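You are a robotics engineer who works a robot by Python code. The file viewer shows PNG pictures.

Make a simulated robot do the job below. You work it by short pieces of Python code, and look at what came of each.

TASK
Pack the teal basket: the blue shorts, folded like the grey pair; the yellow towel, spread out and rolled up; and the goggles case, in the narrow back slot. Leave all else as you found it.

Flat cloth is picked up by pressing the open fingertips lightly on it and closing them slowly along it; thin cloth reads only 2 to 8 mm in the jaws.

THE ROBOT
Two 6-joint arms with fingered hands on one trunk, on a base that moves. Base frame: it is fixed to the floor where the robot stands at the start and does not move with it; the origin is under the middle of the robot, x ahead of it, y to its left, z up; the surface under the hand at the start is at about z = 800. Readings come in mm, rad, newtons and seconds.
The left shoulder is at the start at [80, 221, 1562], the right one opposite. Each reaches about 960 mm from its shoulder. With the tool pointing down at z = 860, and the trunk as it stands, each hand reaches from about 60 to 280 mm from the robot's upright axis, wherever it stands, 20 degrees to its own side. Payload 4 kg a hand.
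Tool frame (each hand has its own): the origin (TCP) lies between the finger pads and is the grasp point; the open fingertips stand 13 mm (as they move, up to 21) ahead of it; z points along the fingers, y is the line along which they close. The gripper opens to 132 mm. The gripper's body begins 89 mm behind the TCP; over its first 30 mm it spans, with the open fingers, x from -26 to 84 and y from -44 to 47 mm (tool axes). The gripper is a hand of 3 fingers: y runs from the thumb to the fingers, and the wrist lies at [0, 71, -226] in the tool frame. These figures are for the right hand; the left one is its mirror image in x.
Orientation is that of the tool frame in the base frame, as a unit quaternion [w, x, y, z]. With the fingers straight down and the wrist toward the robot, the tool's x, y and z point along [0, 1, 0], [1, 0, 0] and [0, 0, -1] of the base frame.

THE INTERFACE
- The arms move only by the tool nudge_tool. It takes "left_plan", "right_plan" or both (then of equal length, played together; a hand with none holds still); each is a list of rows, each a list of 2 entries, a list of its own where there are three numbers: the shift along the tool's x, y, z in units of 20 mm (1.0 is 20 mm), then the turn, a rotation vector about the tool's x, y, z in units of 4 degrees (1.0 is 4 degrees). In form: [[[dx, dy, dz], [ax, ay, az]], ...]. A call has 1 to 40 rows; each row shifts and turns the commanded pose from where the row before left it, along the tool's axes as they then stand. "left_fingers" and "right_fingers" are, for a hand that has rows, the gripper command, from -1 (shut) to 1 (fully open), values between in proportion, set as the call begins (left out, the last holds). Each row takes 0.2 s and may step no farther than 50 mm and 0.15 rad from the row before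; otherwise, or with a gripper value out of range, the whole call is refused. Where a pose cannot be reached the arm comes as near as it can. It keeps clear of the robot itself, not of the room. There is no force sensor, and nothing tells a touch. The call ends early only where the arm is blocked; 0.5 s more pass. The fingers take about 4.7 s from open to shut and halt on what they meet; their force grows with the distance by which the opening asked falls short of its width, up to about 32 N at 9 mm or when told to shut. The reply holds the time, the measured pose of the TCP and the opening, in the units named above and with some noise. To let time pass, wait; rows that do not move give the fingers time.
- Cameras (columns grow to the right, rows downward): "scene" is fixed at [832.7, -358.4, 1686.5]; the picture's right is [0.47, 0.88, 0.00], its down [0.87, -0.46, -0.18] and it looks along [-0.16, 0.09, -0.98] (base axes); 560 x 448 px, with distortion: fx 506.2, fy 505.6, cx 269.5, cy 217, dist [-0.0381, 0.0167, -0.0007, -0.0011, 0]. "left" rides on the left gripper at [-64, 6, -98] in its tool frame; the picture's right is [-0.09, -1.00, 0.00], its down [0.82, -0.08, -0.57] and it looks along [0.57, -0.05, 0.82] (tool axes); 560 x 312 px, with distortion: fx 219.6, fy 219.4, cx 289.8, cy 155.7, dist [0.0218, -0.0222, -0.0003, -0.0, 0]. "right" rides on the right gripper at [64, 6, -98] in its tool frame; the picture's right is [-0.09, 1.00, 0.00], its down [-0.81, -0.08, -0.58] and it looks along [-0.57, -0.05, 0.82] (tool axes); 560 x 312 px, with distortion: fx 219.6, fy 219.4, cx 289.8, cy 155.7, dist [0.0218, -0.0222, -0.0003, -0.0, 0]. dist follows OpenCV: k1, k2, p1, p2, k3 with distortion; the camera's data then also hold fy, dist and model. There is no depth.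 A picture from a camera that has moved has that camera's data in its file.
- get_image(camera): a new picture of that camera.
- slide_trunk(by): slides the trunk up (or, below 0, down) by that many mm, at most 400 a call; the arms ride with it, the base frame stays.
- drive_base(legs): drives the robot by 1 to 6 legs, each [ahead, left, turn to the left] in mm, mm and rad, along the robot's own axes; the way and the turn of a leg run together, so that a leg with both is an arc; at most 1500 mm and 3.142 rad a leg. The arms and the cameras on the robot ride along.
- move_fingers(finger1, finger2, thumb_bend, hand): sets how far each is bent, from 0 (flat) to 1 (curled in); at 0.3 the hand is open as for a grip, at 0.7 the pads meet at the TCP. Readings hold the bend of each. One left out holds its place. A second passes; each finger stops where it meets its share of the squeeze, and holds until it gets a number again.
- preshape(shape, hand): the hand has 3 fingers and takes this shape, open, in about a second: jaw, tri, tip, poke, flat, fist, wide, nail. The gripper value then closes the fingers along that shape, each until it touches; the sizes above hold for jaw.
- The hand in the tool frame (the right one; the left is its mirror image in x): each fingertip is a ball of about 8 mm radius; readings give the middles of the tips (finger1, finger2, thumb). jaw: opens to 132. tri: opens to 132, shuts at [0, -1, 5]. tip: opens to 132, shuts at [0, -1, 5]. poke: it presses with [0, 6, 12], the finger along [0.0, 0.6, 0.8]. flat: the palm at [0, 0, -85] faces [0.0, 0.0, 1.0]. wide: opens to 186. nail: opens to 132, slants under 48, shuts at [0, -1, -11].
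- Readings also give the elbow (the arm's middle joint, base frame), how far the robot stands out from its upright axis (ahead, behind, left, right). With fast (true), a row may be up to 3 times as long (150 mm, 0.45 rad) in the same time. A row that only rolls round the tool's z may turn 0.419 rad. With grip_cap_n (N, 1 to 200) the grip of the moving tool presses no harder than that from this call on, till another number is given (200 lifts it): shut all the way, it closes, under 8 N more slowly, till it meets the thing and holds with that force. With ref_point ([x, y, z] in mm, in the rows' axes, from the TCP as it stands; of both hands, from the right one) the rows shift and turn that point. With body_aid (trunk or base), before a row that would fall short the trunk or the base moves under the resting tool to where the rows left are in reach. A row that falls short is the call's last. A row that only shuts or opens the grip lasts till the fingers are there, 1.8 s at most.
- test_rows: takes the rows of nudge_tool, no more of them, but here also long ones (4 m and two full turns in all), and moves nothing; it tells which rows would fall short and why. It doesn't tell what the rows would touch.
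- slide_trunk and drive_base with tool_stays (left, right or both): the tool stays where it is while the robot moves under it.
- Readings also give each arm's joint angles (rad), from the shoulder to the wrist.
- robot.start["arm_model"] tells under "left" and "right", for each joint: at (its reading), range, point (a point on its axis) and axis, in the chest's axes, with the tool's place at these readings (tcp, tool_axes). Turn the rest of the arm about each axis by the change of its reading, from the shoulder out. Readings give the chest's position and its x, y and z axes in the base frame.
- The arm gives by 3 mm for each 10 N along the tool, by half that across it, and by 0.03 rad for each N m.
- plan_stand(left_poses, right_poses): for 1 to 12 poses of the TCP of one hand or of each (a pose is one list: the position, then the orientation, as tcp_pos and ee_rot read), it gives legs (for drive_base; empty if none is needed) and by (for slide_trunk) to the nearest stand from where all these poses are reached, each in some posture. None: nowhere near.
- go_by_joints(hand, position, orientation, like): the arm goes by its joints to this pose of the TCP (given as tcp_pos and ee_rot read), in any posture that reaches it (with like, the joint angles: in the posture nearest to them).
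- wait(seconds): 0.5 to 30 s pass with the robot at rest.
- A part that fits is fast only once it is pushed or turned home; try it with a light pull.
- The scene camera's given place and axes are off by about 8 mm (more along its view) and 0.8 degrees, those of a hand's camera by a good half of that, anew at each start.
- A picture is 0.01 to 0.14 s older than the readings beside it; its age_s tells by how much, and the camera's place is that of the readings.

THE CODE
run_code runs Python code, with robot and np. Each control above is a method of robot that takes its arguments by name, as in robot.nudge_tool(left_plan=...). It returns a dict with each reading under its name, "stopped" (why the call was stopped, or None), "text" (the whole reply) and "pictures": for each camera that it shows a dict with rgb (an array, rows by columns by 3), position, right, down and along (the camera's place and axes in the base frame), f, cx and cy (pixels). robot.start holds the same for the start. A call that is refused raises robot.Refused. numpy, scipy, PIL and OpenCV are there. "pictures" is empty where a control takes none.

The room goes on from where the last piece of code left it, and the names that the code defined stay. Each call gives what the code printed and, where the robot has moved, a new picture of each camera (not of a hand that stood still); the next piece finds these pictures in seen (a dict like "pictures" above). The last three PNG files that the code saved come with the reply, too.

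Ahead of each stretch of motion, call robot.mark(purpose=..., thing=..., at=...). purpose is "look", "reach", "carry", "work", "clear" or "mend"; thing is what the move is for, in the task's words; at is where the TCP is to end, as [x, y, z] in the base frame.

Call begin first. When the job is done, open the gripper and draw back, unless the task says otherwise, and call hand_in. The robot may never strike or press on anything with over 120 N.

Request:
begin()

```text
The code runs in /workdir/runs/start0.
t: 0.0
left_tcp_pos: [567.2, -39.1, 985.7]
left_ee_rot: [-0.001, 0.707, 0.707, 0.001]
left_gripper_width: 131.9
left_shape: jaw
left_bend: [0.3, 0.3, 0.3]
left_fingertips: [[-11.6, 74.3, 4.9], [11.7, 74.3, 4.4], [-0.1, -74.9, 3.7]]
left_joint angles: [-0.436, 0.744, 0.0, 0.648, 0.305, -2.019, 0.48]
left_elbow: [335.0, 102.0, 1312.0]
right_tcp_pos: [471.8, -490.8, 923.9]
right_ee_rot: [-0.001, 0.707, 0.707, 0.001]
right_gripper_width: 131.9
right_shape: jaw
right_bend: [0.3, 0.3, 0.3]
right_fingertips: [[12.1, 74.0, 5.8], [-12.1, 74.4, 5.2], [0.0, -74.9, 3.6]]
right_joint angles: [0.529, 0.457, 0.0, 0.956, -0.367, -2.012, -0.585]
right_elbow: [253.0, -322.0, 1243.0]
trunk travel left (down, up): [-815.0, 25.0]
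robot x, y, heading: [-0.9, 1.6, -0.004]
stands out: [700.0, 290.0, 310.0, 540.0]
chest position: [4.8, -2.3, 1562.0]
chest axes: [[1.0, 0.0, -0.0031], [0.0, 1.0, 0.0015], [0.0031, -0.0015, 1.0]]
at 0 s; pictures: scene, right, left
```

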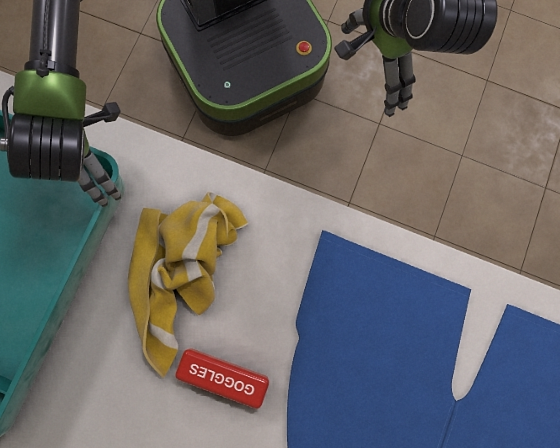

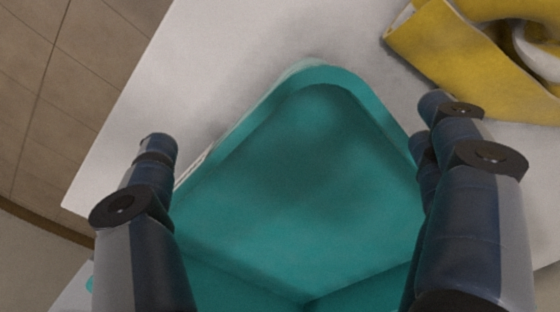

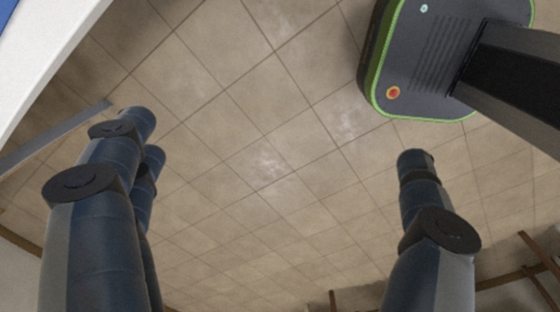

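```python
import numpy as np, cv2
from PIL import Image
S=robot.start
print(S.keys())
for k,v in S.items():
    if k not in('pictures','text'): print(k,v)
for k,v in S['pictures'].items():
    print(k,{a:b for a,b in v.items() if a!='rgb'})
def save(pic,name,s=2):
    im=Image.fromarray(pic['rgb']); im=im.resize((im.width*s,im.height*s),Image.LANCZOS); im.save(name)
save(S['pictures']['scene'],'s.png',3)
save(S['pictures']['left'],'l.png',2)
save(S['pictures']['right'],'r.png',2)
```

```text
dict_keys(['stopped', 'text', 't', 'left_tcp_pos', 'left_ee_rot', 'left_gripper_width', 'left_shape', 'left_bend', 'left_fingertips', 'left_joint angles', 'left_elbow', 'right_tcp_pos', 'right_ee_rot', 'right_gripper_width', 'right_shape', 'right_bend', 'right_fingertips', 'right_joint angles', 'right_elbow', 'trunk travel left (down, up)', 'robot x, y, heading', 'stands out', 'chest position', 'chest axes', 'pictures', 'arm_model'])
stopped None
t 0.0
left_tcp_pos [567.2, -39.1, 985.7]
left_ee_rot [-0.001, 0.707, 0.707, 0.001]
left_gripper_width 131.9
left_shape jaw
left_bend [0.3, 0.3, 0.3]
left_fingertips [[-11.6, 74.3, 4.9], [11.7, 74.3, 4.4], [-0.1, -74.9, 3.7]]
left_joint angles [-0.436, 0.744, 0.0, 0.648, 0.305, -2.019, 0.48]
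left_elbow [335.0, 102.0, 1312.0]
right_tcp_pos [471.8, -490.8, 923.9]
right_ee_rot [-0.001, 0.707, 0.707, 0.001]
right_gripper_width 131.9
right_shape jaw
right_bend [0.3, 0.3, 0.3]
right_fingertips [[12.1, 74.0, 5.8], [-12.1, 74.4, 5.2], [0.0, -74.9, 3.6]]
right_joint angles [0.529, 0.457, 0.0, 0.956, -0.367, -2.012, -0.585]
right_elbow [253.0, -322.0, 1243.0]
trunk travel left (down, up) [-815.0, 25.0]
robot x, y, heading [-0.9, 1.6, -0.004]
stands out [700.0, 290.0, 310.0, 540.0]
chest position [4.8, -2.3, 1562.0]
chest axes [[1.0, 0.0, -0.0031], [0.0, 1.0, 0.0015], [0.0031, -0.0015, 1.0]]
arm_model {'left': {'at': [-0.43616, 0.74403, 0.0, 0.64682, 0.30578, -2.01952, 0.47962], 'range': [[-1.8675, 1.8675], [-1.15192, 2.16421], [0.0, 0.0], [0.03491, 2.56563], [-2.86234, 2.86234], [-2.00713, 2.00713], [-3.00197, 3.00197]], 'point': [[74.9, 223.2, 103.7], [75.2, 223.1, 0.0], [144.5, 190.8, -82.5], [331.5, 103.7, -249.2], [423.1, 61.0, -305.8], [630.6, -35.8, -346.7], [585.9, -35.9, -400.5]], 'axis': [[-0.0031, 0.0015, 1.0], [-0.4224, -0.9064, 0.0], [0.0, 0.0, 0.0], [-0.4224, -0.9064, 0.0], [-0.8923, 0.4159, 0.1757], [-0.3549, -0.8867, 0.2964], [0.6386, 0.0017, 0.7696]], 'slides': [False, False, False, False, False, False, False], 'tcp': [561.1, -36.2, -572.7], 'tool_axes': [[-0.0002, 1.0, -0.002], [1.0, 0.0002, 0.0055], [0.0055, -0.002, -1.0]]}, 'right': {'at': [0.52918, 0.45797, 0.0, 0.95679, -0.36634, -2.01184, -0.58434], 'range': [[-1.8675, 1.8675], [-1.15192, 2.16421], [0.0, 0.0], [0.03491, 2.56563], [-2.86234, 2.86234], [-2.00713, 2.00713], [-3.00197, 3.00197]], 'point': [[74.9, -218.4, 104.3], [75.2, -218.6, 0.7], [118.5, -243.8, -100.0], [248.7, -319.9, -318.2], [337.1, -371.6, -372.3], [535.5, -487.7, -407.7], [490.8, -487.8, -461.6]], 'axis': [[0.0031, -0.0015,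 -1.0], [-0.5049, -0.8632, -0.0003], [0.0, 0.0, 0.0], [-0.5049, -0.8632, -0.0003], [0.8532, -0.499, -0.152], [-0.4244, -0.8335, 0.3538], [-0.6384, -0.0016, -0.7697]], 'slides': [False, False, False, False, False, False, False], 'tcp': [466.1, -488.1, -633.7], 'tool_axes': [[-0.0003, 1.0, -0.0019], [1.0, 0.0003, 0.0057], [0.0057, -0.0019, -1.0]]}}
scene {'position': array([ 832.7, -358.4, 1686.5]), 'right': array([0.4707, 0.8823, 0.    ]), 'down': array([ 0.8674, -0.4627, -0.1833]), 'along': array([-0.1617,  0.0863, -0.9831]), 'f': 506.2, 'cx': 269.5, 'cy': 217.0, 'fy': 505.6, 'dist': array([-0.0381,  0.0167, -0.0007, -0.0011,  0.    ]), 'model': 'radial', 'age_s': 0.12}
right {'position': array([ 478. , -427.5, 1021.2]), 'right': array([ 0.9957, -0.0923, -0.0017]), 'down': array([-0.0747, -0.816 ,  0.5733]), 'along': array([-0.0543, -0.5707, -0.8193]), 'f': 219.6, 'cx': 289.8, 'cy': 155.7, 'fy': 219.4, 'dist': array([ 0.0218, -0.0222, -0.0003, -0.    ,  0.    ]), 'model': 'radial', 'age_s': 0.045}
left {'position': array([ 572.8, -104.7, 1083.6]), 'right': array([-0.9957, -0.093 ,  0.0014]), 'down': array([-0.0751,  0.8134,  0.5768]), 'along': array([-0.0548,  0.5742, -0.8169]), 'f': 219.6, 'cx': 289.8, 'cy': 155.7, 'fy': 219.4, 'dist': array([ 0.0218, -0.0222, -0.0003, -0.    ,  0.    ]), 'model': 'radial', 'age_s': 0.044}
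at 0 s; pictures: s.png, l.png, r.png
```

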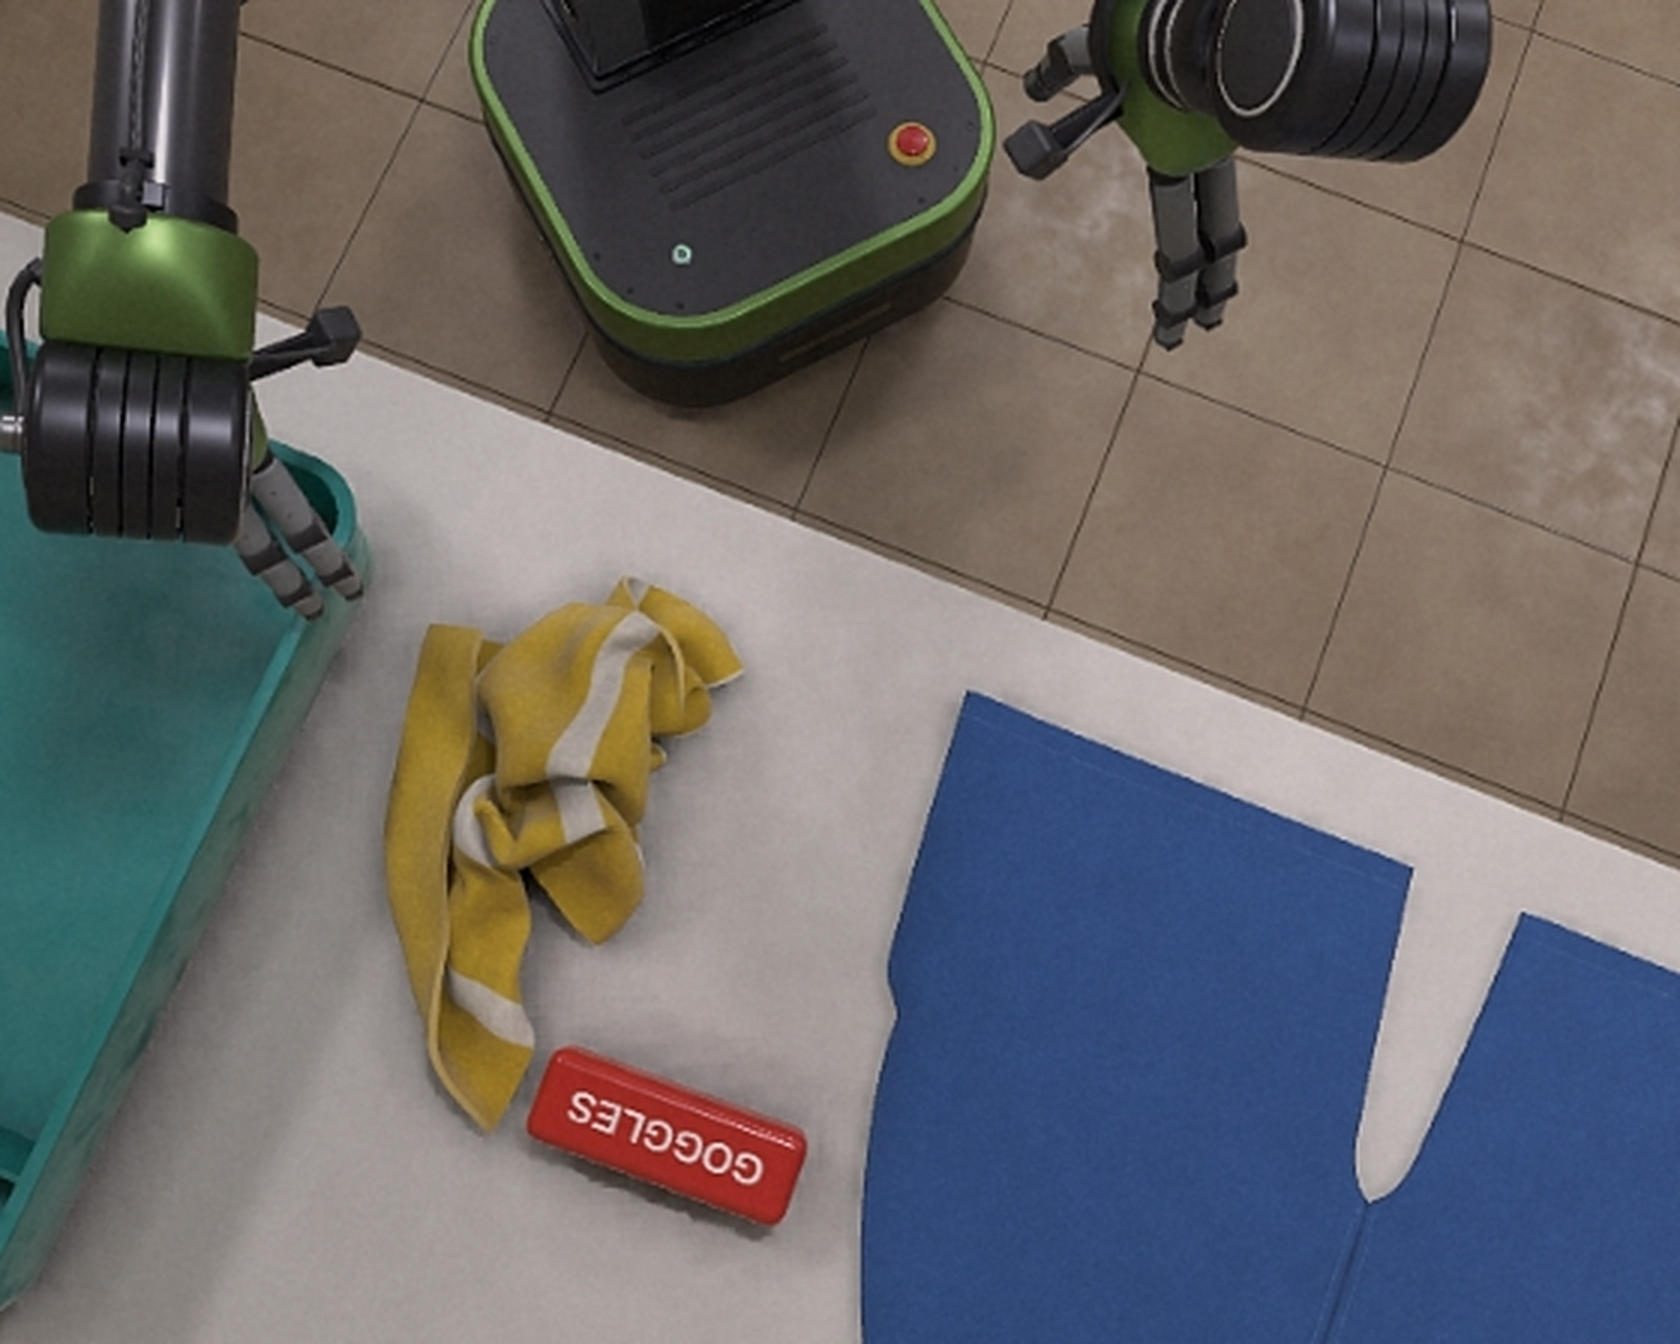

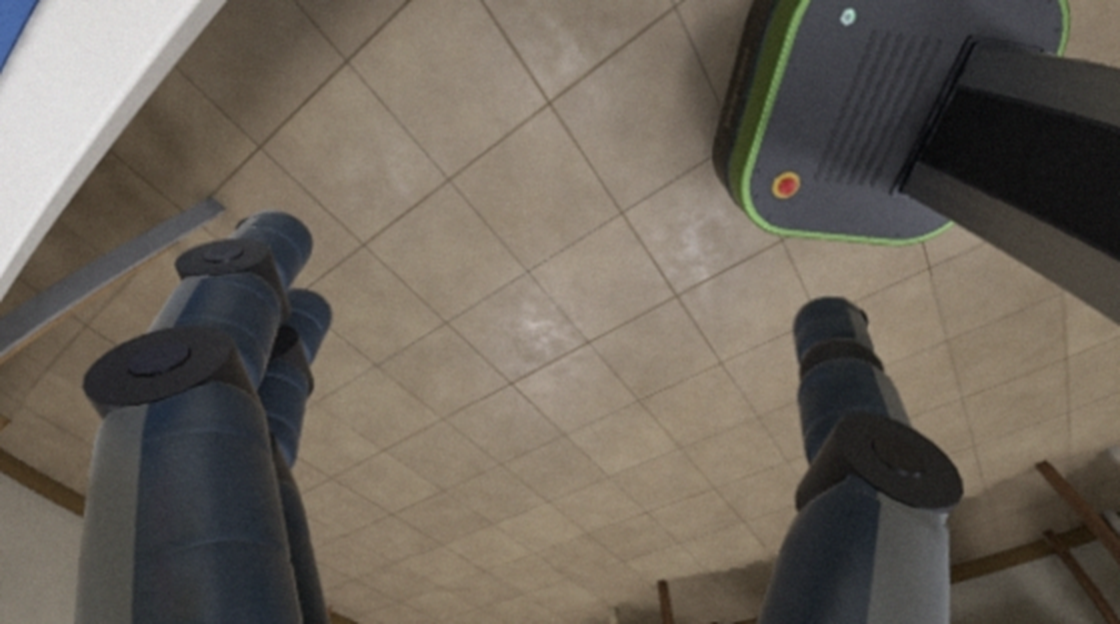

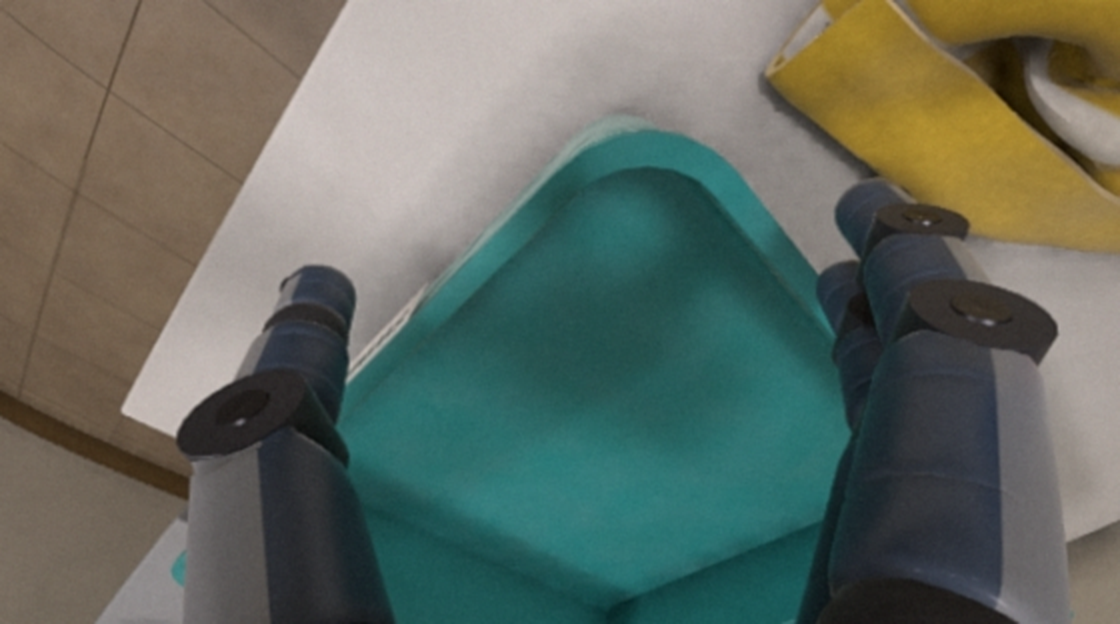

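```python
from scipy.spatial.transform import Rotation as Rot
def Kd(p): return np.array([[p['f'],0,p['cx']],[0,p['fy'],p['cy']],[0,0,1.]]),np.array(p['dist'],float)
def Rc(p): return np.array([p['right'],p['down'],p['along']],float)
def ray(p,u,v):
    K,d=Kd(p); n=cv2.undistortPoints(np.array([[[u,v]]],float),K,d)[0,0]
    r=Rc(p).T@np.array([n[0],n[1],1.]); return r/np.linalg.norm(r)
def unp(p,u,v,z=800):
    r=ray(p,u,v); o=np.array(p['position'],float); return o+r*(z-o[2])/r[2]
def proj(p,P):
    P=np.atleast_2d(np.array(P,float)); c=(P-np.array(p['position']))@Rc(p).T
    x=c[:,0]/c[:,2]; y=c[:,1]/c[:,2]; k1,k2,p1,p2,k3=p['dist']; r2=x*x+y*y
    f=1+k1*r2+k2*r2**2+k3*r2**3
    xd=x*f+2*p1*x*y+p2*(r2+2*x*x); yd=y*f+p1*(r2+2*y*y)+2*p2*x*y
    uv=np.stack([p['f']*xd+p['cx'],p['fy']*yd+p['cy']],1)
    uv[(c[:,2]<1)|(r2>2.6)]=-1e4
    return uv
sc=S['pictures']['scene']
for n,(u,v) in dict(edgeL=(0,210/3),edgeM=(795/3,520/3),edgeR=(1679/3,868/3),hemA=(968/3,690/3),hemB=(1412/3,868/3),hemC=(1521/3,912/3),crotch=(1368/3,1200/3),c00=(0,0),c10=(560,0),c01=(0,448),c11=(560,448)).items():
    print(n,unp(sc,u,v).round())
rp=S['pictures']['right']
for n,(u,v) in dict(tc=(61,205),e=(174,0)).items(): print(n,unp(rp,u,v).round())
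lp=S['pictures']['left']
for n,(u,v) in dict(a=(0,145),e=(108,0)).items(): print(n,unp(lp,u,v).round())
```

```text
edgeL [ 194. -599.  800.]
edgeM [ 612. -250.  800.]
edgeR [1041.  109.  800.]
hemA [ 752. -208.  800.]
hemB [966. -31. 800.]
hemC [1018.   12.  800.]
crotch [1112. -151.  800.]
c00 [  56. -543.  800.]
c10 [573. 430. 800.]
c01 [ 822. -860.  800.]
c11 [1262.  -37.  800.]
tc [ 120. -639.  800.]
e [ 383. -418.  800.]
a [1012.  116.  800.]
e [764. -88. 800.]
at 0 s; pictures: none, as the robot has not moved
```

```python
TH=np.radians(-50.1)
RT=Rot.from_euler('z',TH).as_matrix()   # table axes in base
def T2B(P): return np.array(P,float)@RT.T
def B2T(P): return np.array(P,float)@RT
def unT(p,u,v,z=800): return B2T(unp(p,u,v,z))
def top(p,name=None,xr=(500,1400),yr=(-400,1300),z=800,s=1.0,grid=100,pts=None):
    xs=np.arange(xr[1],xr[0],-1/s); ys=np.arange(yr[1],yr[0],-1/s)
    X,Y=np.meshgrid(xs,ys,indexing='ij')
    P=T2B(np.stack([X.ravel(),Y.ravel(),np.full(X.size,z)],1))
    uv=proj(p,P).astype(np.float32)
    im=cv2.remap(p['rgb'],uv[:,0].reshape(X.shape),uv[:,1].reshape(X.shape),cv2.INTER_CUBIC).copy()
    if grid:
        ov=im.copy()
        for x in range(int(np.ceil(xr[0]/grid))*grid,xr[1],grid):
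            r=int((xr[1]-x)*s); cv2.line(ov,(0,r),(im.shape[1],r),(255,255,255),1)
        for y in range(int(np.ceil(yr[0]/grid))*grid,yr[1],grid):
            c=int((yr[1]-y)*s); cv2.line(ov,(c,0),(c,im.shape[0]),(255,255,255),1)
        im=cv2.addWeighted(ov,0.35,im,0.65,0)
        for x in range(int(np.ceil(xr[0]/grid))*grid,xr[1],grid):
            r=int((xr[1]-x)*s); cv2.putText(im,str(x),(2,r-2),0,0.45,(255,0,255),1)
        for y in range(int(np.ceil(yr[0]/grid))*grid,yr[1],grid):
            c=int((yr[1]-y)*s); cv2.putText(im,str(y),(c+2,12),0,0.45,(255,0,255),1)
    if pts is not None:
        for q in pts: cv2.circle(im,(int((yr[1]-q[1])*s),int((xr[1]-q[0])*s)),4,(255,0,0),1)
    if name: Image.fromarray(im).save(name)
    return im
top(sc,'t1.png',xr=(400,1300),yr=(-500,1100));top(rp,'t2.png',xr=(400,1300),yr=(-700,500))
print(B2T(S['left_tcp_pos']),B2T(S['right_tcp_pos']),B2T(sc['position']))
```

```text
[393.82638846 410.05539352 985.7       ] [679.16059269  47.12503945 923.9       ] [ 809.08709862  408.92287396 1686.5       ]
at 0 s; pictures: t1.png, t2.png
```

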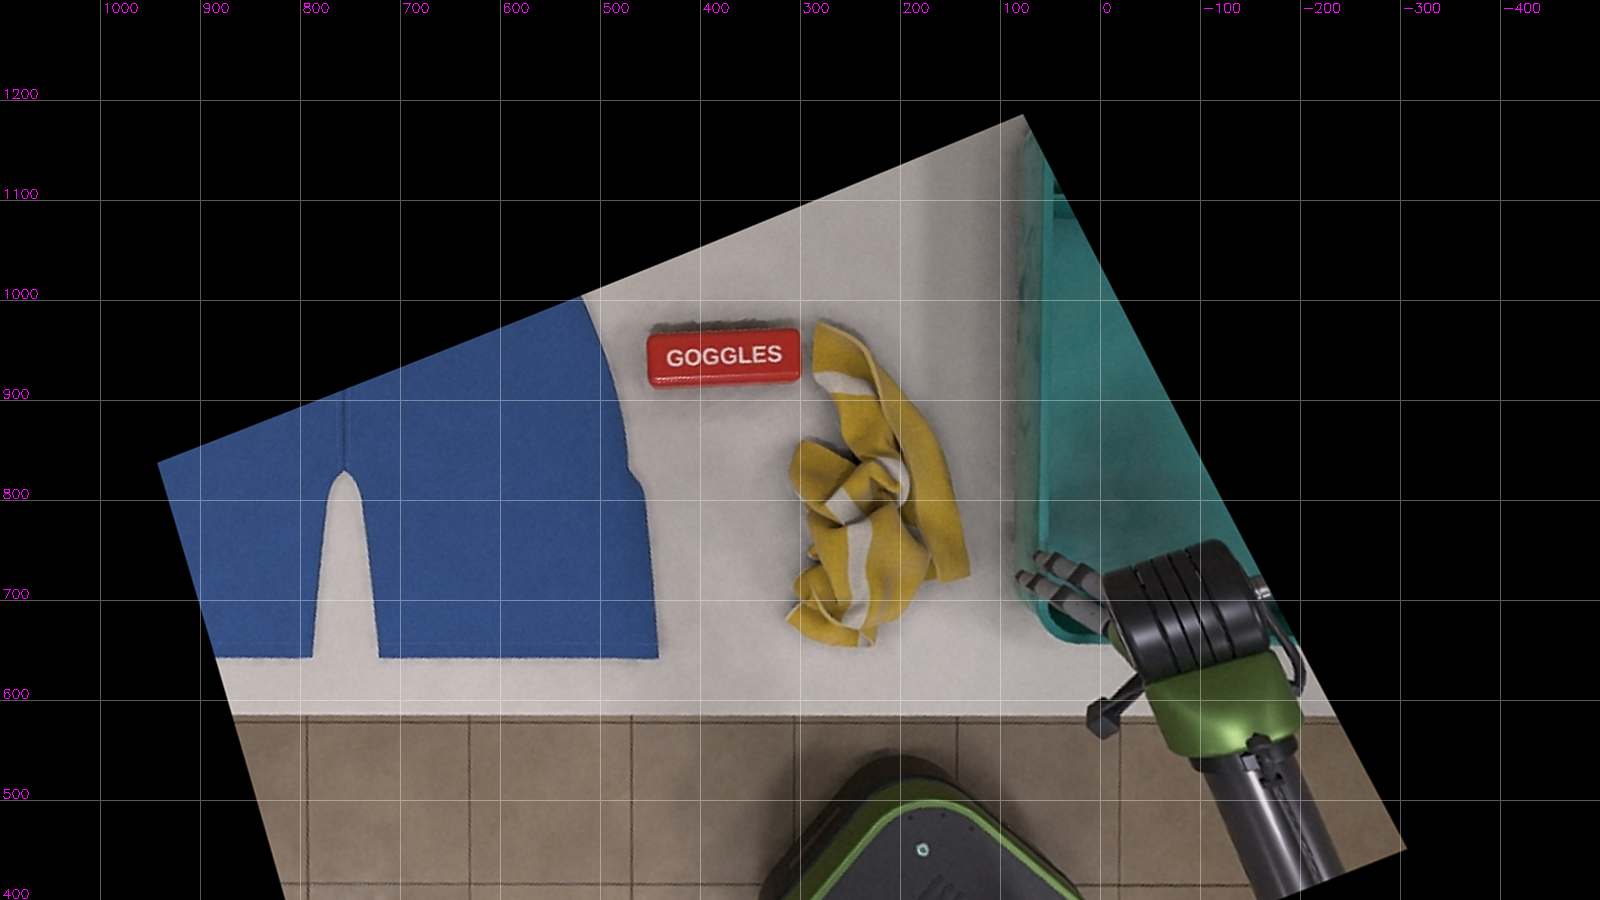

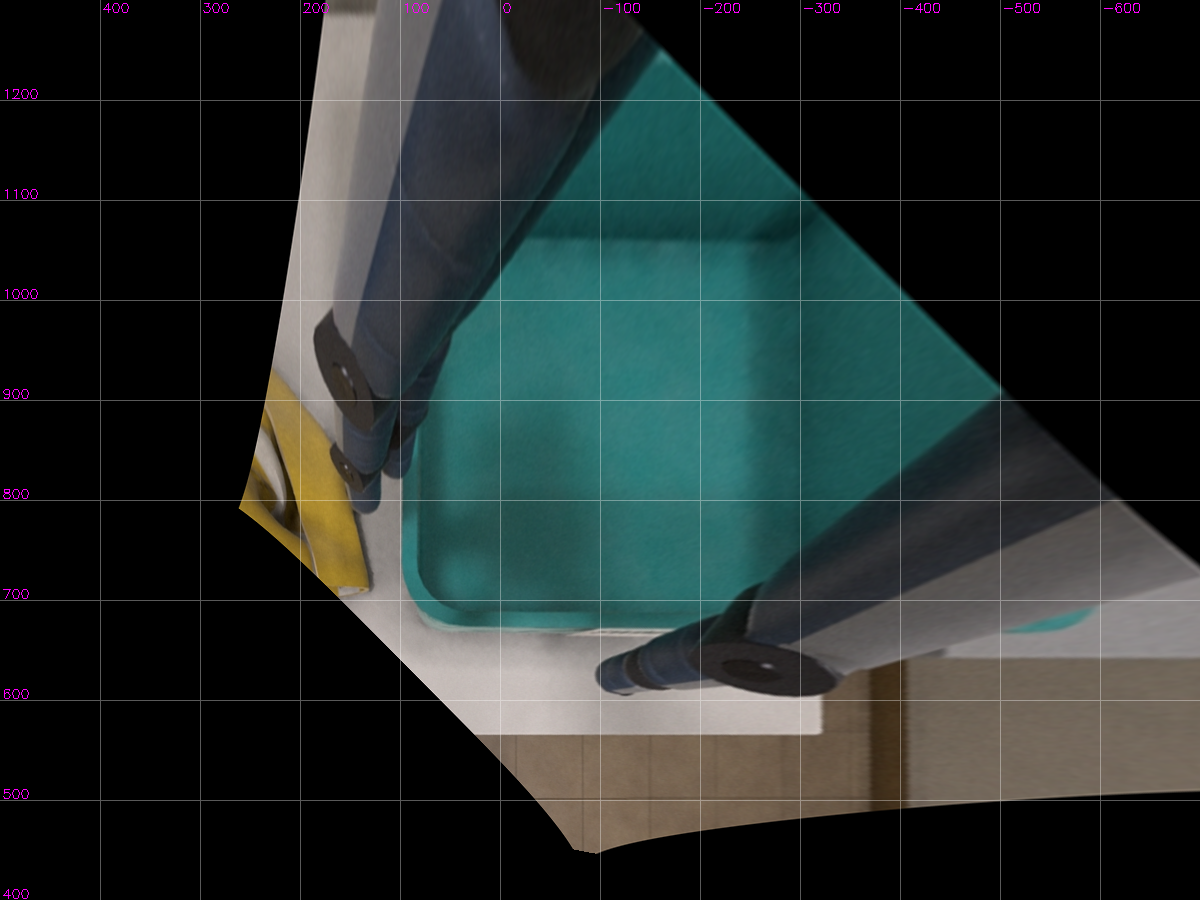

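```python
from scipy.optimize import least_squares
from scipy.spatial.transform import Slerp
AM=S['arm_model']; JI=[0,1,3,4,5,6]
def rodr(a,t):
    a=np.array(a,float); a=a/np.linalg.norm(a); K=np.array([[0,-a[2],a[1]],[a[2],0,-a[0]],[-a[1],a[0],0]])
    return np.eye(3)+np.sin(t)*K+(1-np.cos(t))*K@K
def fk(h,q,full=False):
    m=AM[h]; R=np.eye(3); t=np.zeros(3); pts=[];axs=[]
    for k,i in enumerate(JI):
        p=np.array(m['point'][i]); a=np.array(m['axis'][i])
        pts.append(R@p+t); axs.append(R@a)
        Ri=rodr(a,q[k]-m['at'][i]); t=t+R@(p-Ri@p); R=R@Ri
    P=R@np.array(m['tcp'])+t; Rt=R@np.array(m['tool_axes']).T
    return (P,Rt,np.array(pts),np.array(axs)) if full else (P,Rt)
LIM={h:np.array([AM[h]['range'][i] for i in JI]) for h in AM}
def ik(h,P,R,q0,it=60,clip=True):
    q=np.array(q0,float).copy()
    for _ in range(it):
        p,r,pts,axs=fk(h,q,True)
        e=np.r_[P-p,300*Rot.from_matrix(R@r.T).as_rotvec()]
        if np.linalg.norm(e)<0.05: break
        J=np.vstack([np.cross(axs,p-pts).T,300*axs.T])
        dq=np.linalg.solve(J.T@J+20*np.eye(6),J.T@e)
        n=np.abs(dq).max()
        if n>0.4: dq*=0.4/n
        q=q+dq
        if clip: q=np.clip(q,LIM[h][:,0],LIM[h][:,1])
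    return q,np.linalg.norm(e)
def margin(h,q): return np.minimum(q-LIM[h][:,0],LIM[h][:,1]-q)
def q2R(q): return Rot.from_quat([q[1],q[2],q[3],q[0]]).as_matrix()
def R2q(R): q=Rot.from_matrix(R).as_quat(); return [q[3],q[0],q[1],q[2]]
R0=np.array([[0,1,0],[1,0,0],[0,0,-1.]])
def ori(yaw,tx=0,ty=0):
    # tool down, tool y at heading yaw (deg, table frame); then tilted about table X by tx and table Y by ty
    return Rot.from_rotvec(np.radians([tx,ty,0])).as_matrix()@Rot.from_euler('z',yaw,degrees=True).as_matrix()@R0
def chestT(st):  # st=(X,Y,heading deg in table frame,z)
    Rz=Rot.from_euler('z',st[2],degrees=True).as_matrix()
    return np.array([st[0],st[1],st[3]])+Rz@np.array([5,-3,0]),Rz
def ikT(h,st,P,R,q0):
    c,Rz=chestT(st); return ik(h,Rz.T@(np.array(P,float)-c),Rz.T@R,q0)
def qnow(h,r): return np.array(r[h+'_joint angles'])[JI]
for h in('left','right'):
    p,r=fk(h,qnow(h,S)); print(p+S['chest position'],S[h+'_tcp_pos'])
# reach table for right hand, tool down at z=815
for zc in (1562,1450,1350,1250,1150):
  print('chest',zc)
  for yaw in (-150,-120,-90,-45,0,45,90,120,150):
    ok=[]
    for X in range(200,900,40):
        best=None
        for q0 in ([0,.8,.8,0,-1.5,0],[0,.8,.8,.7,-1.5,1.5],[0,.8,.8,-.7,-1.5,-1.5],[0,.8,.8,.7,-1.5,-1.5],[0,.8,.8,-.7,-1.5,1.5]):
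            q,e=ikT('right',(0,0,0,zc),[X,-220,815],ori(yaw),q0)
            if e<1: best=q;break
        ok.append('#' if best is not None else '.')
    print('%5d'%yaw,''.join(ok))
```

```text
[566.44918828 -38.42742264 989.54435017] [567.2, -39.1, 985.7]
[ 470.09707686 -489.94822014  927.65845433] [471.8, -490.8, 923.9]
chest 1562
 -150 ###########.......
 -120 ###########.......
  -90 ##########........
  -45 #########.........
    0 ########..........
   45 #########.........
   90 ##########........
  120 ###########.......
  150 ###########.......
chest 1450
 -150 ##############....
 -120 #############.....
  -90 ############......
  -45 .........##.......
    0 ..........#.......
   45 .........##.......
   90 ############......
  120 #############.....
  150 ##############....
chest 1350
 -150 ###############...
 -120 ###############...
  -90 ##############....
  -45 ............#.....
    0 ..................
   45 ............#.....
   90 .#############....
  120 ###############...
  150 ###############...
chest 1250
 -150 ...#############..
 -120 ...#############..
  -90 ..........#####...
  -45 ..................
    0 ..................
   45 ..................
   90 ..........#####...
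  120 ...#############..
  150 ...#############..
chest 1150
 -150 .....############.
 -120 ........########..
  -90 .............##...
  -45 ..................
    0 ..................
   45 ..................
   90 .............##...
  120 .........#######..
  150 .....############.
at 0 s; pictures: none, as the robot has not moved
```

```python
last=S
CMD={h:(np.array(S[h+'_tcp_pos'],float),q2R(S[h+'_ee_rot'])) for h in('left','right')}   # base frame
def upd(r,sync=()):
    global last
    last=r
    for h in sync: CMD[h]=(np.array(r[h+'_tcp_pos'],float),q2R(r[h+'_ee_rot']))
    return r
def chestB(r=None):
    r=r or last
    return np.array(r['chest position'],float),np.array(r['chest axes'],float).T
def fkB(h,q):
    c,Rz=chestB(); p,r=fk(h,q); return c+Rz@p,Rz@r
def ikB(h,P,R,q0,**k):
    c,Rz=chestB(); return ik(h,Rz.T@(np.array(P,float)-c),Rz.T@R,q0,**k)
def rows_of(start,poses):
    p,R=start; rows=[]
    for P,Q in poses:
        rows.append([list(map(float,R.T@(P-p)/20)),list(map(float,np.degrees(Rot.from_matrix(R.T@Q).as_rotvec())/4))]); p,R=P,Q
    return rows
def ease(n):
    t=np.arange(1,n+1)/n; return 0.5*t+0.5*(3*t*t-2*t**3)
def jpath(h,P,R,q1,n):
    q0=qnow(h,last); q0=np.clip(q0,LIM[h][:,0],LIM[h][:,1])
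    p0,r0=fkB(h,q0); p1,r1=fkB(h,q1)
    d0=CMD[h][0]-p0; d1=P-p1
    e0=Rot.from_matrix(CMD[h][1]@r0.T).as_rotvec(); e1=Rot.from_matrix(R@r1.T).as_rotvec()
    out=[]
    for s in ease(n):
        p,r=fkB(h,q0+(q1-q0)*s); out.append((p+d0*(1-s)+d1*s,Rot.from_rotvec(e0*(1-s)+e1*s).as_matrix()@r))
    return out
def stepmax(rows):
    a=np.array(rows); return (np.linalg.norm(a[:,0],axis=1).max()*20).round(1),np.radians(np.linalg.norm(a[:,1],axis=1).max()*4).round(3)
for h in('left','right'):
    print(fkB(h,qnow(h,S))[0]-S[h+'_tcp_pos'])
plans={};PP={}
for h,P,R,g in(('left',[480,260,1150],ori(-90,0,-10),[0,.8,1.2,.7,-1.5,-1.5]),('right',[480,-260,1150],ori(90,0,-10),[0,.8,1.2,-.7,-1.5,1.5])):
    for gg in (qnow(h,S),):
        q,e=ikB(h,P,R,gg,it=200); print(h,q.round(2),e,margin(h,q).round(2))
    PP[h]=jpath(h,np.array(P,float),R,q,18)
    plans[h+'_plan']=rows_of(CMD[h],PP[h]); print(stepmax(plans[h+'_plan']))
    print(np.array([p for p,r in PP[h]]).round()[::2])
print(robot.test_rows(**plans)['text'])
```

```text
[-2.52542424  1.53126084  2.04904655]
[-3.66938193  1.80329217  1.58456106]
left [-0.09  0.08  2.15 -0.79 -1.99 -1.85] 0.010926611205294891 [1.78 1.24 0.42 2.07 0.02 1.15]
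(np.float64(31.9), np.float64(0.127))
[[ 576.  -34.  986.]
 [ 598.  -19.  991.]
 [ 616.    4. 1003.]
 [ 624.   36. 1021.]
 [ 619.   76. 1044.]
 [ 599.  122. 1069.]
 [ 567.  170. 1096.]
 [ 530.  214. 1121.]
 [ 494.  248. 1142.]]
right [-0.09  0.08  2.15 -0.79 -1.99 -1.85] 7.043800028885812e-05 [1.78 1.24 0.42 2.07 0.02 1.16]
(np.float64(24.3), np.float64(0.112))
[[ 479. -484.  929.]
 [ 498. -465.  945.]
 [ 516. -438.  967.]
 [ 529. -405.  995.]
 [ 534. -369. 1027.]
 [ 530. -334. 1060.]
 [ 518. -304. 1092.]
 [ 502. -281. 1120.]
 [ 486. -265. 1142.]]
every row is in reach
left fingertips at the last pose, as now bent (base frame): [[467.0, 188.0, 1143.0], [491.0, 188.0, 1148.0], [479.0, 337.0, 1146.0]]
right fingertips at the last pose, as now bent (base frame): [[468.0, -184.0, 1143.0], [491.0, -184.0, 1148.0], [479.0, -333.0, 1147.0]]
at 0 s; pictures: scene
```

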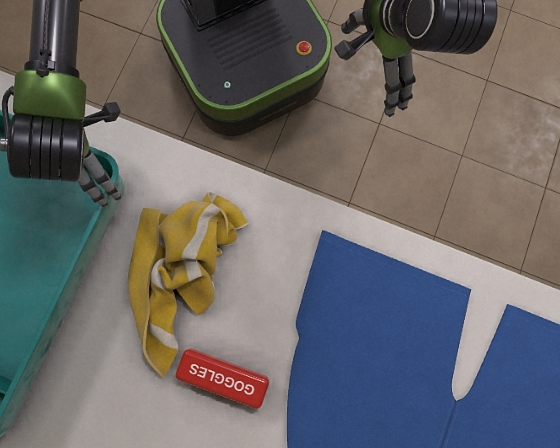

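```python
def brief(r=None):
    r=r or last
    print('t',r['t'],'stopped',r['stopped'],'base',r['robot x, y, heading'],'T',B2T(r['chest position']).round())
    for h in('left','right'):
        P=np.array(r[h+'_tcp_pos']); R=q2R(r[h+'_ee_rot'])
        print(h,'T',B2T(P).round(1),'cmd-err',B2T(P-CMD[h][0]).round(1),np.degrees(Rot.from_matrix(R@CMD[h][1].T).magnitude()).round(1),'w',r[h+'_gripper_width'],'q',qnow(h,r).round(2))
robot.mark(purpose='look',thing='grey pair',at=[480,260,1150])
r=upd(robot.nudge_tool(**plans))
for h in PP: CMD[h]=PP[h][-1]
brief(); print(r['text'])
```

```text
t 5.0 stopped None base [-0.9, 1.6, -0.004] T [   2.    2. 1562.]
left T [ 105.6  534.5 1150.9] cmd-err [-2.8 -0.5  0.9] 0.3 w 131.9 q [-0.08  0.08  2.17 -0.79 -1.99 -1.86]
right T [ 505.5  201.3 1150.3] cmd-err [-1.8 -0.2  0.3] 0.4 w 131.9 q [-0.09  0.08  2.16 -0.8  -1.99 -1.85]
t: 5.0
left_tcp_pos: [477.8, 261.8, 1150.9]
left_ee_rot: [0.002, 0.996, 0.001, 0.086]
left_gripper_width: 131.9
left_shape: jaw
left_bend: [0.3, 0.3, 0.3]
left_fingertips: [[-11.6, 74.3, 4.9], [11.7, 74.3, 4.4], [-0.1, -74.9, 3.7]]
left_joint angles: [-0.08, 0.077, 0.0, 2.166, -0.789, -1.993, -1.855]
left_elbow: [146.0, 216.0, 1191.0]
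right_tcp_pos: [478.7, -258.7, 1150.3]
right_ee_rot: [0.085, -0.002, 0.996, -0.002]
right_gripper_width: 131.9
right_shape: jaw
right_bend: [0.3, 0.3, 0.3]
right_fingertips: [[12.1, 74.0, 5.8], [-12.1, 74.4, 5.2], [0.0, -74.9, 3.6]]
right_joint angles: [-0.093, 0.079, 0.0, 2.161, -0.799, -1.991, -1.852]
right_elbow: [147.0, -215.0, 1191.0]
left joints allow a turn about the tool's z of: [1.222, 0.0]
right joints allow a turn about the tool's z of: [0.0, -1.222]
trunk travel left (down, up): [-815.0, 25.0]
robot x, y, heading: [-0.9, 1.6, -0.004]
stands out: [500.0, 290.0, 350.0, 340.0]
chest position: [3.0, 0.0, 1562.0]
chest axes: [[1.0, 0.0, -0.0019], [0.0, 1.0, 0.0], [0.0019, 0.0, 1.0]]
at 5 s; pictures: scene, right, left
```

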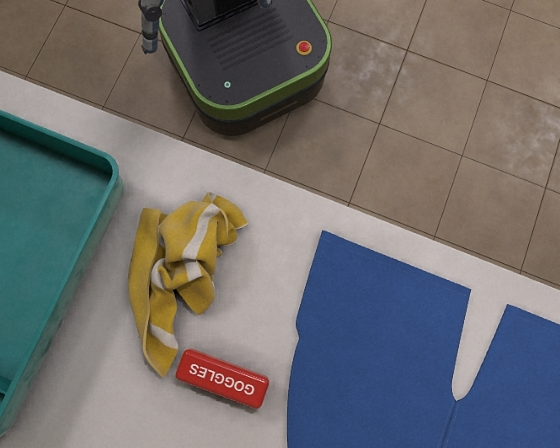

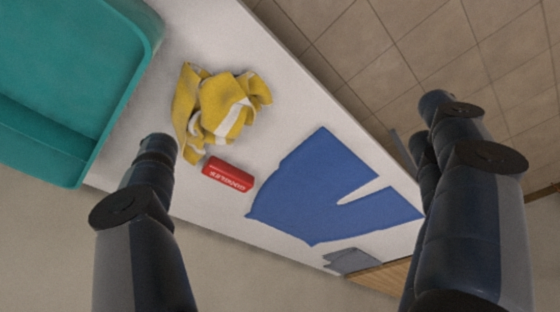

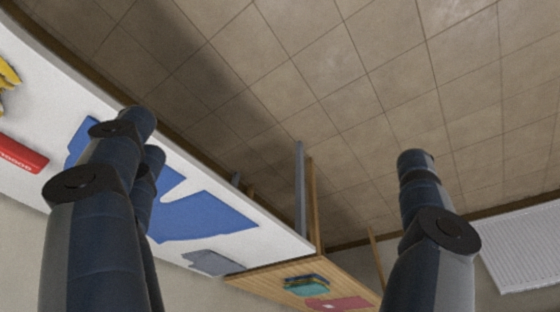

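```python
P1=dict(seen)
top(seen['right'],'t1.png',xr=(400,1400),yr=(-400,1700),s=0.8)
def saveR(pic,name,s=3):
    im=Image.fromarray(pic['rgb']).rotate(180); im=im.resize((im.width*s,im.height*s),Image.LANCZOS); im.save(name)
saveR(seen['left'],'l.png');saveR(seen['right'],'r.png')
```

```text
at 5 s; pictures: t1.png, l.png, r.png
```

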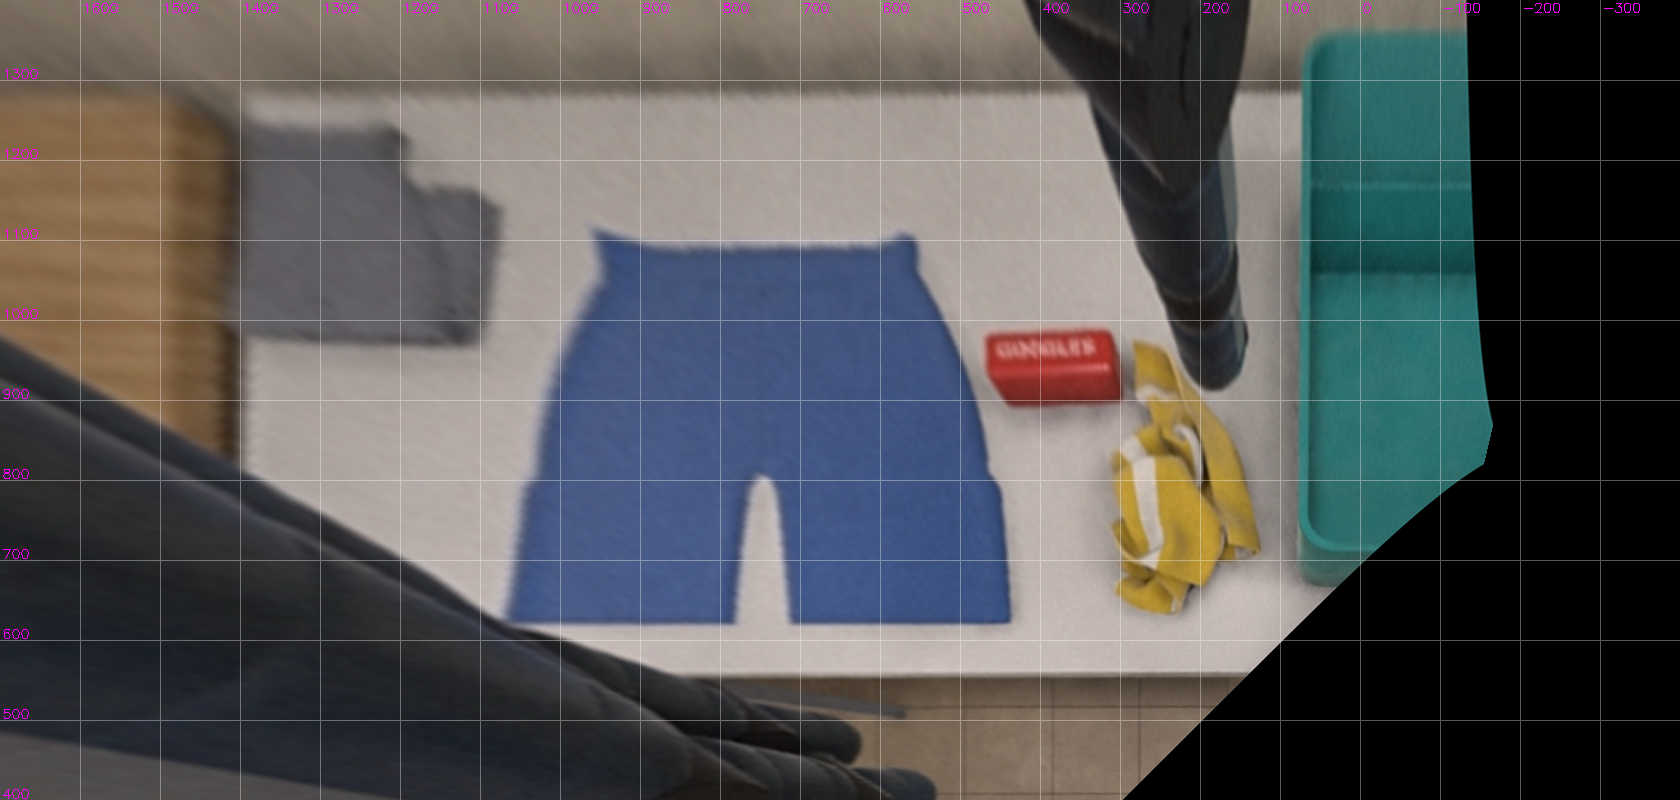

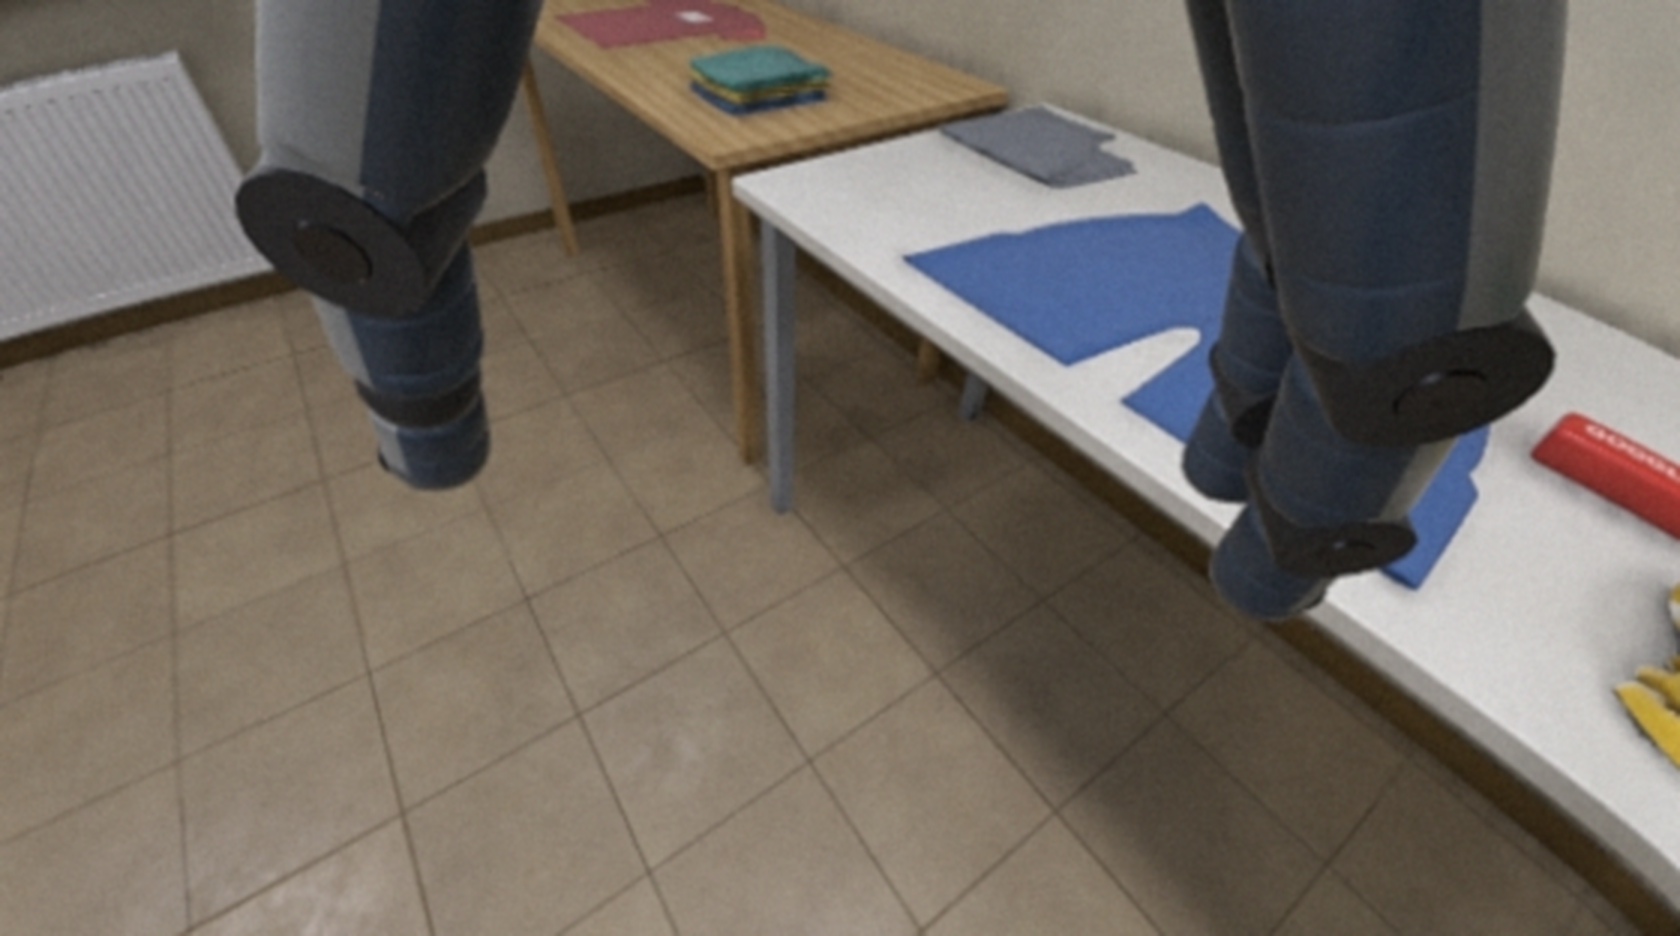

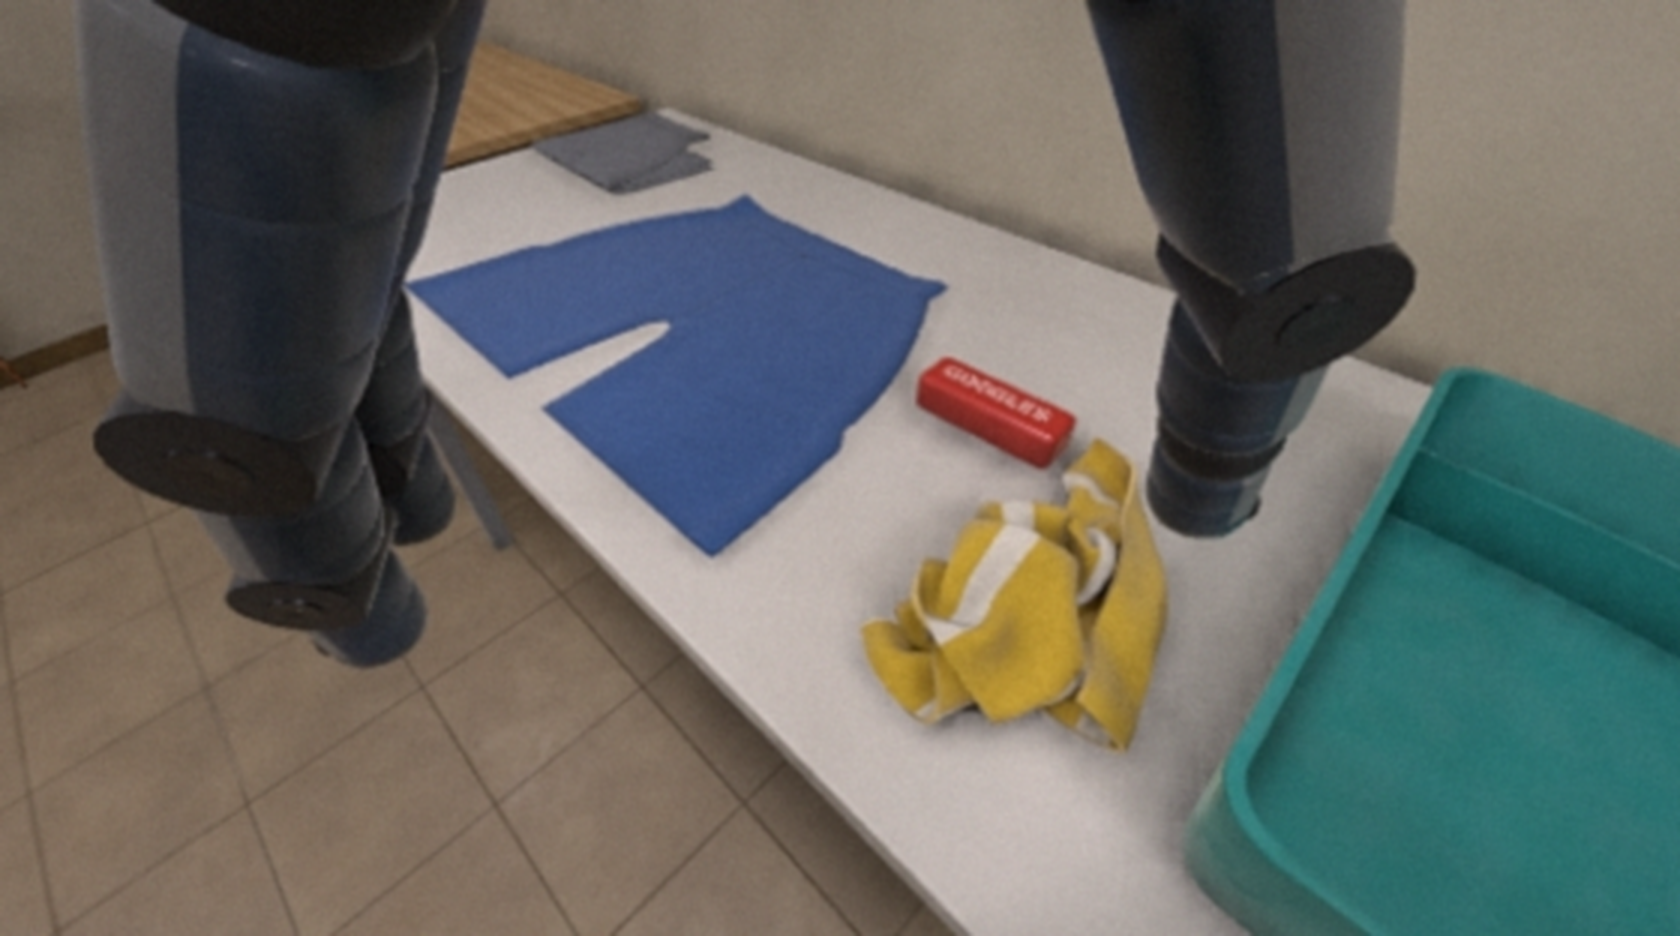

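```python
def tri(obs):
    A=np.zeros((3,3));b=np.zeros(3)
    for p,u,v in obs:
        r=ray(p,u,v);M=np.eye(3)-np.outer(r,r);A+=M;b+=M@np.array(p['position'])
    X=np.linalg.solve(A,b)
    return X,[np.round(np.linalg.norm(proj(p,X)[0]-[u,v]),1) for p,u,v in obs]
print(tri([(sc,304,47),(lp,393,92.5)]),tri([(sc,227,84.5),(lp,424,8.5)]))
print(tri([(sc,198,29),(lp,486,20)]))
for uv in[(486,20),(452,96),(529,26),(365,70),(385,118),(440,122)]: print(uv,unp(lp,*uv,z=330).round())
# table height from features seen in two hand views
R1,L1=P1['right'],P1['left']
f=lambda u,v:(560-u/3-0.5,312-v/3-0.5)
for a,b in[((408,286),(905,258)),((510,378),(1070,363)),((546,408),(1122,401)),((712,555),(1416,587)),((746,196),(1203,204))]:
    X,e=tri([(R1,*f(*a)),(L1,*f(*b))]);print(B2T(X).round(),e)
```

```text
(array([181.43227165, 118.35116466, 290.36236082]), [np.float64(6.5), np.float64(5.2)]) (array([  96.96836691, -129.36881176,  116.89165419]), [np.float64(4.5), np.float64(4.1)])
(array([ -73.17967871, -128.55322261,  217.14113401]), [np.float64(6.7), np.float64(6.1)])
(486, 20) [  -6. -114.  330.]
(452, 96) [-21. 117. 330.]
(529, 26) [-151. -118.  330.]
(365, 70) [308.  59. 330.]
(385, 118) [184. 220. 330.]
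(440, 122) [-28. 218. 330.]
[ 624. 1051.  813.] [np.float64(2.2), np.float64(2.1)]
[623. 778. 812.] [np.float64(2.5), np.float64(2.5)]
[626. 711. 806.] [np.float64(2.1), np.float64(2.1)]
[623. 437. 812.] [np.float64(2.0), np.float64(2.1)]
[1085.  924.  824.] [np.float64(2.0), np.float64(2.0)]
at 5 s; pictures: none, as the robot has not moved
```

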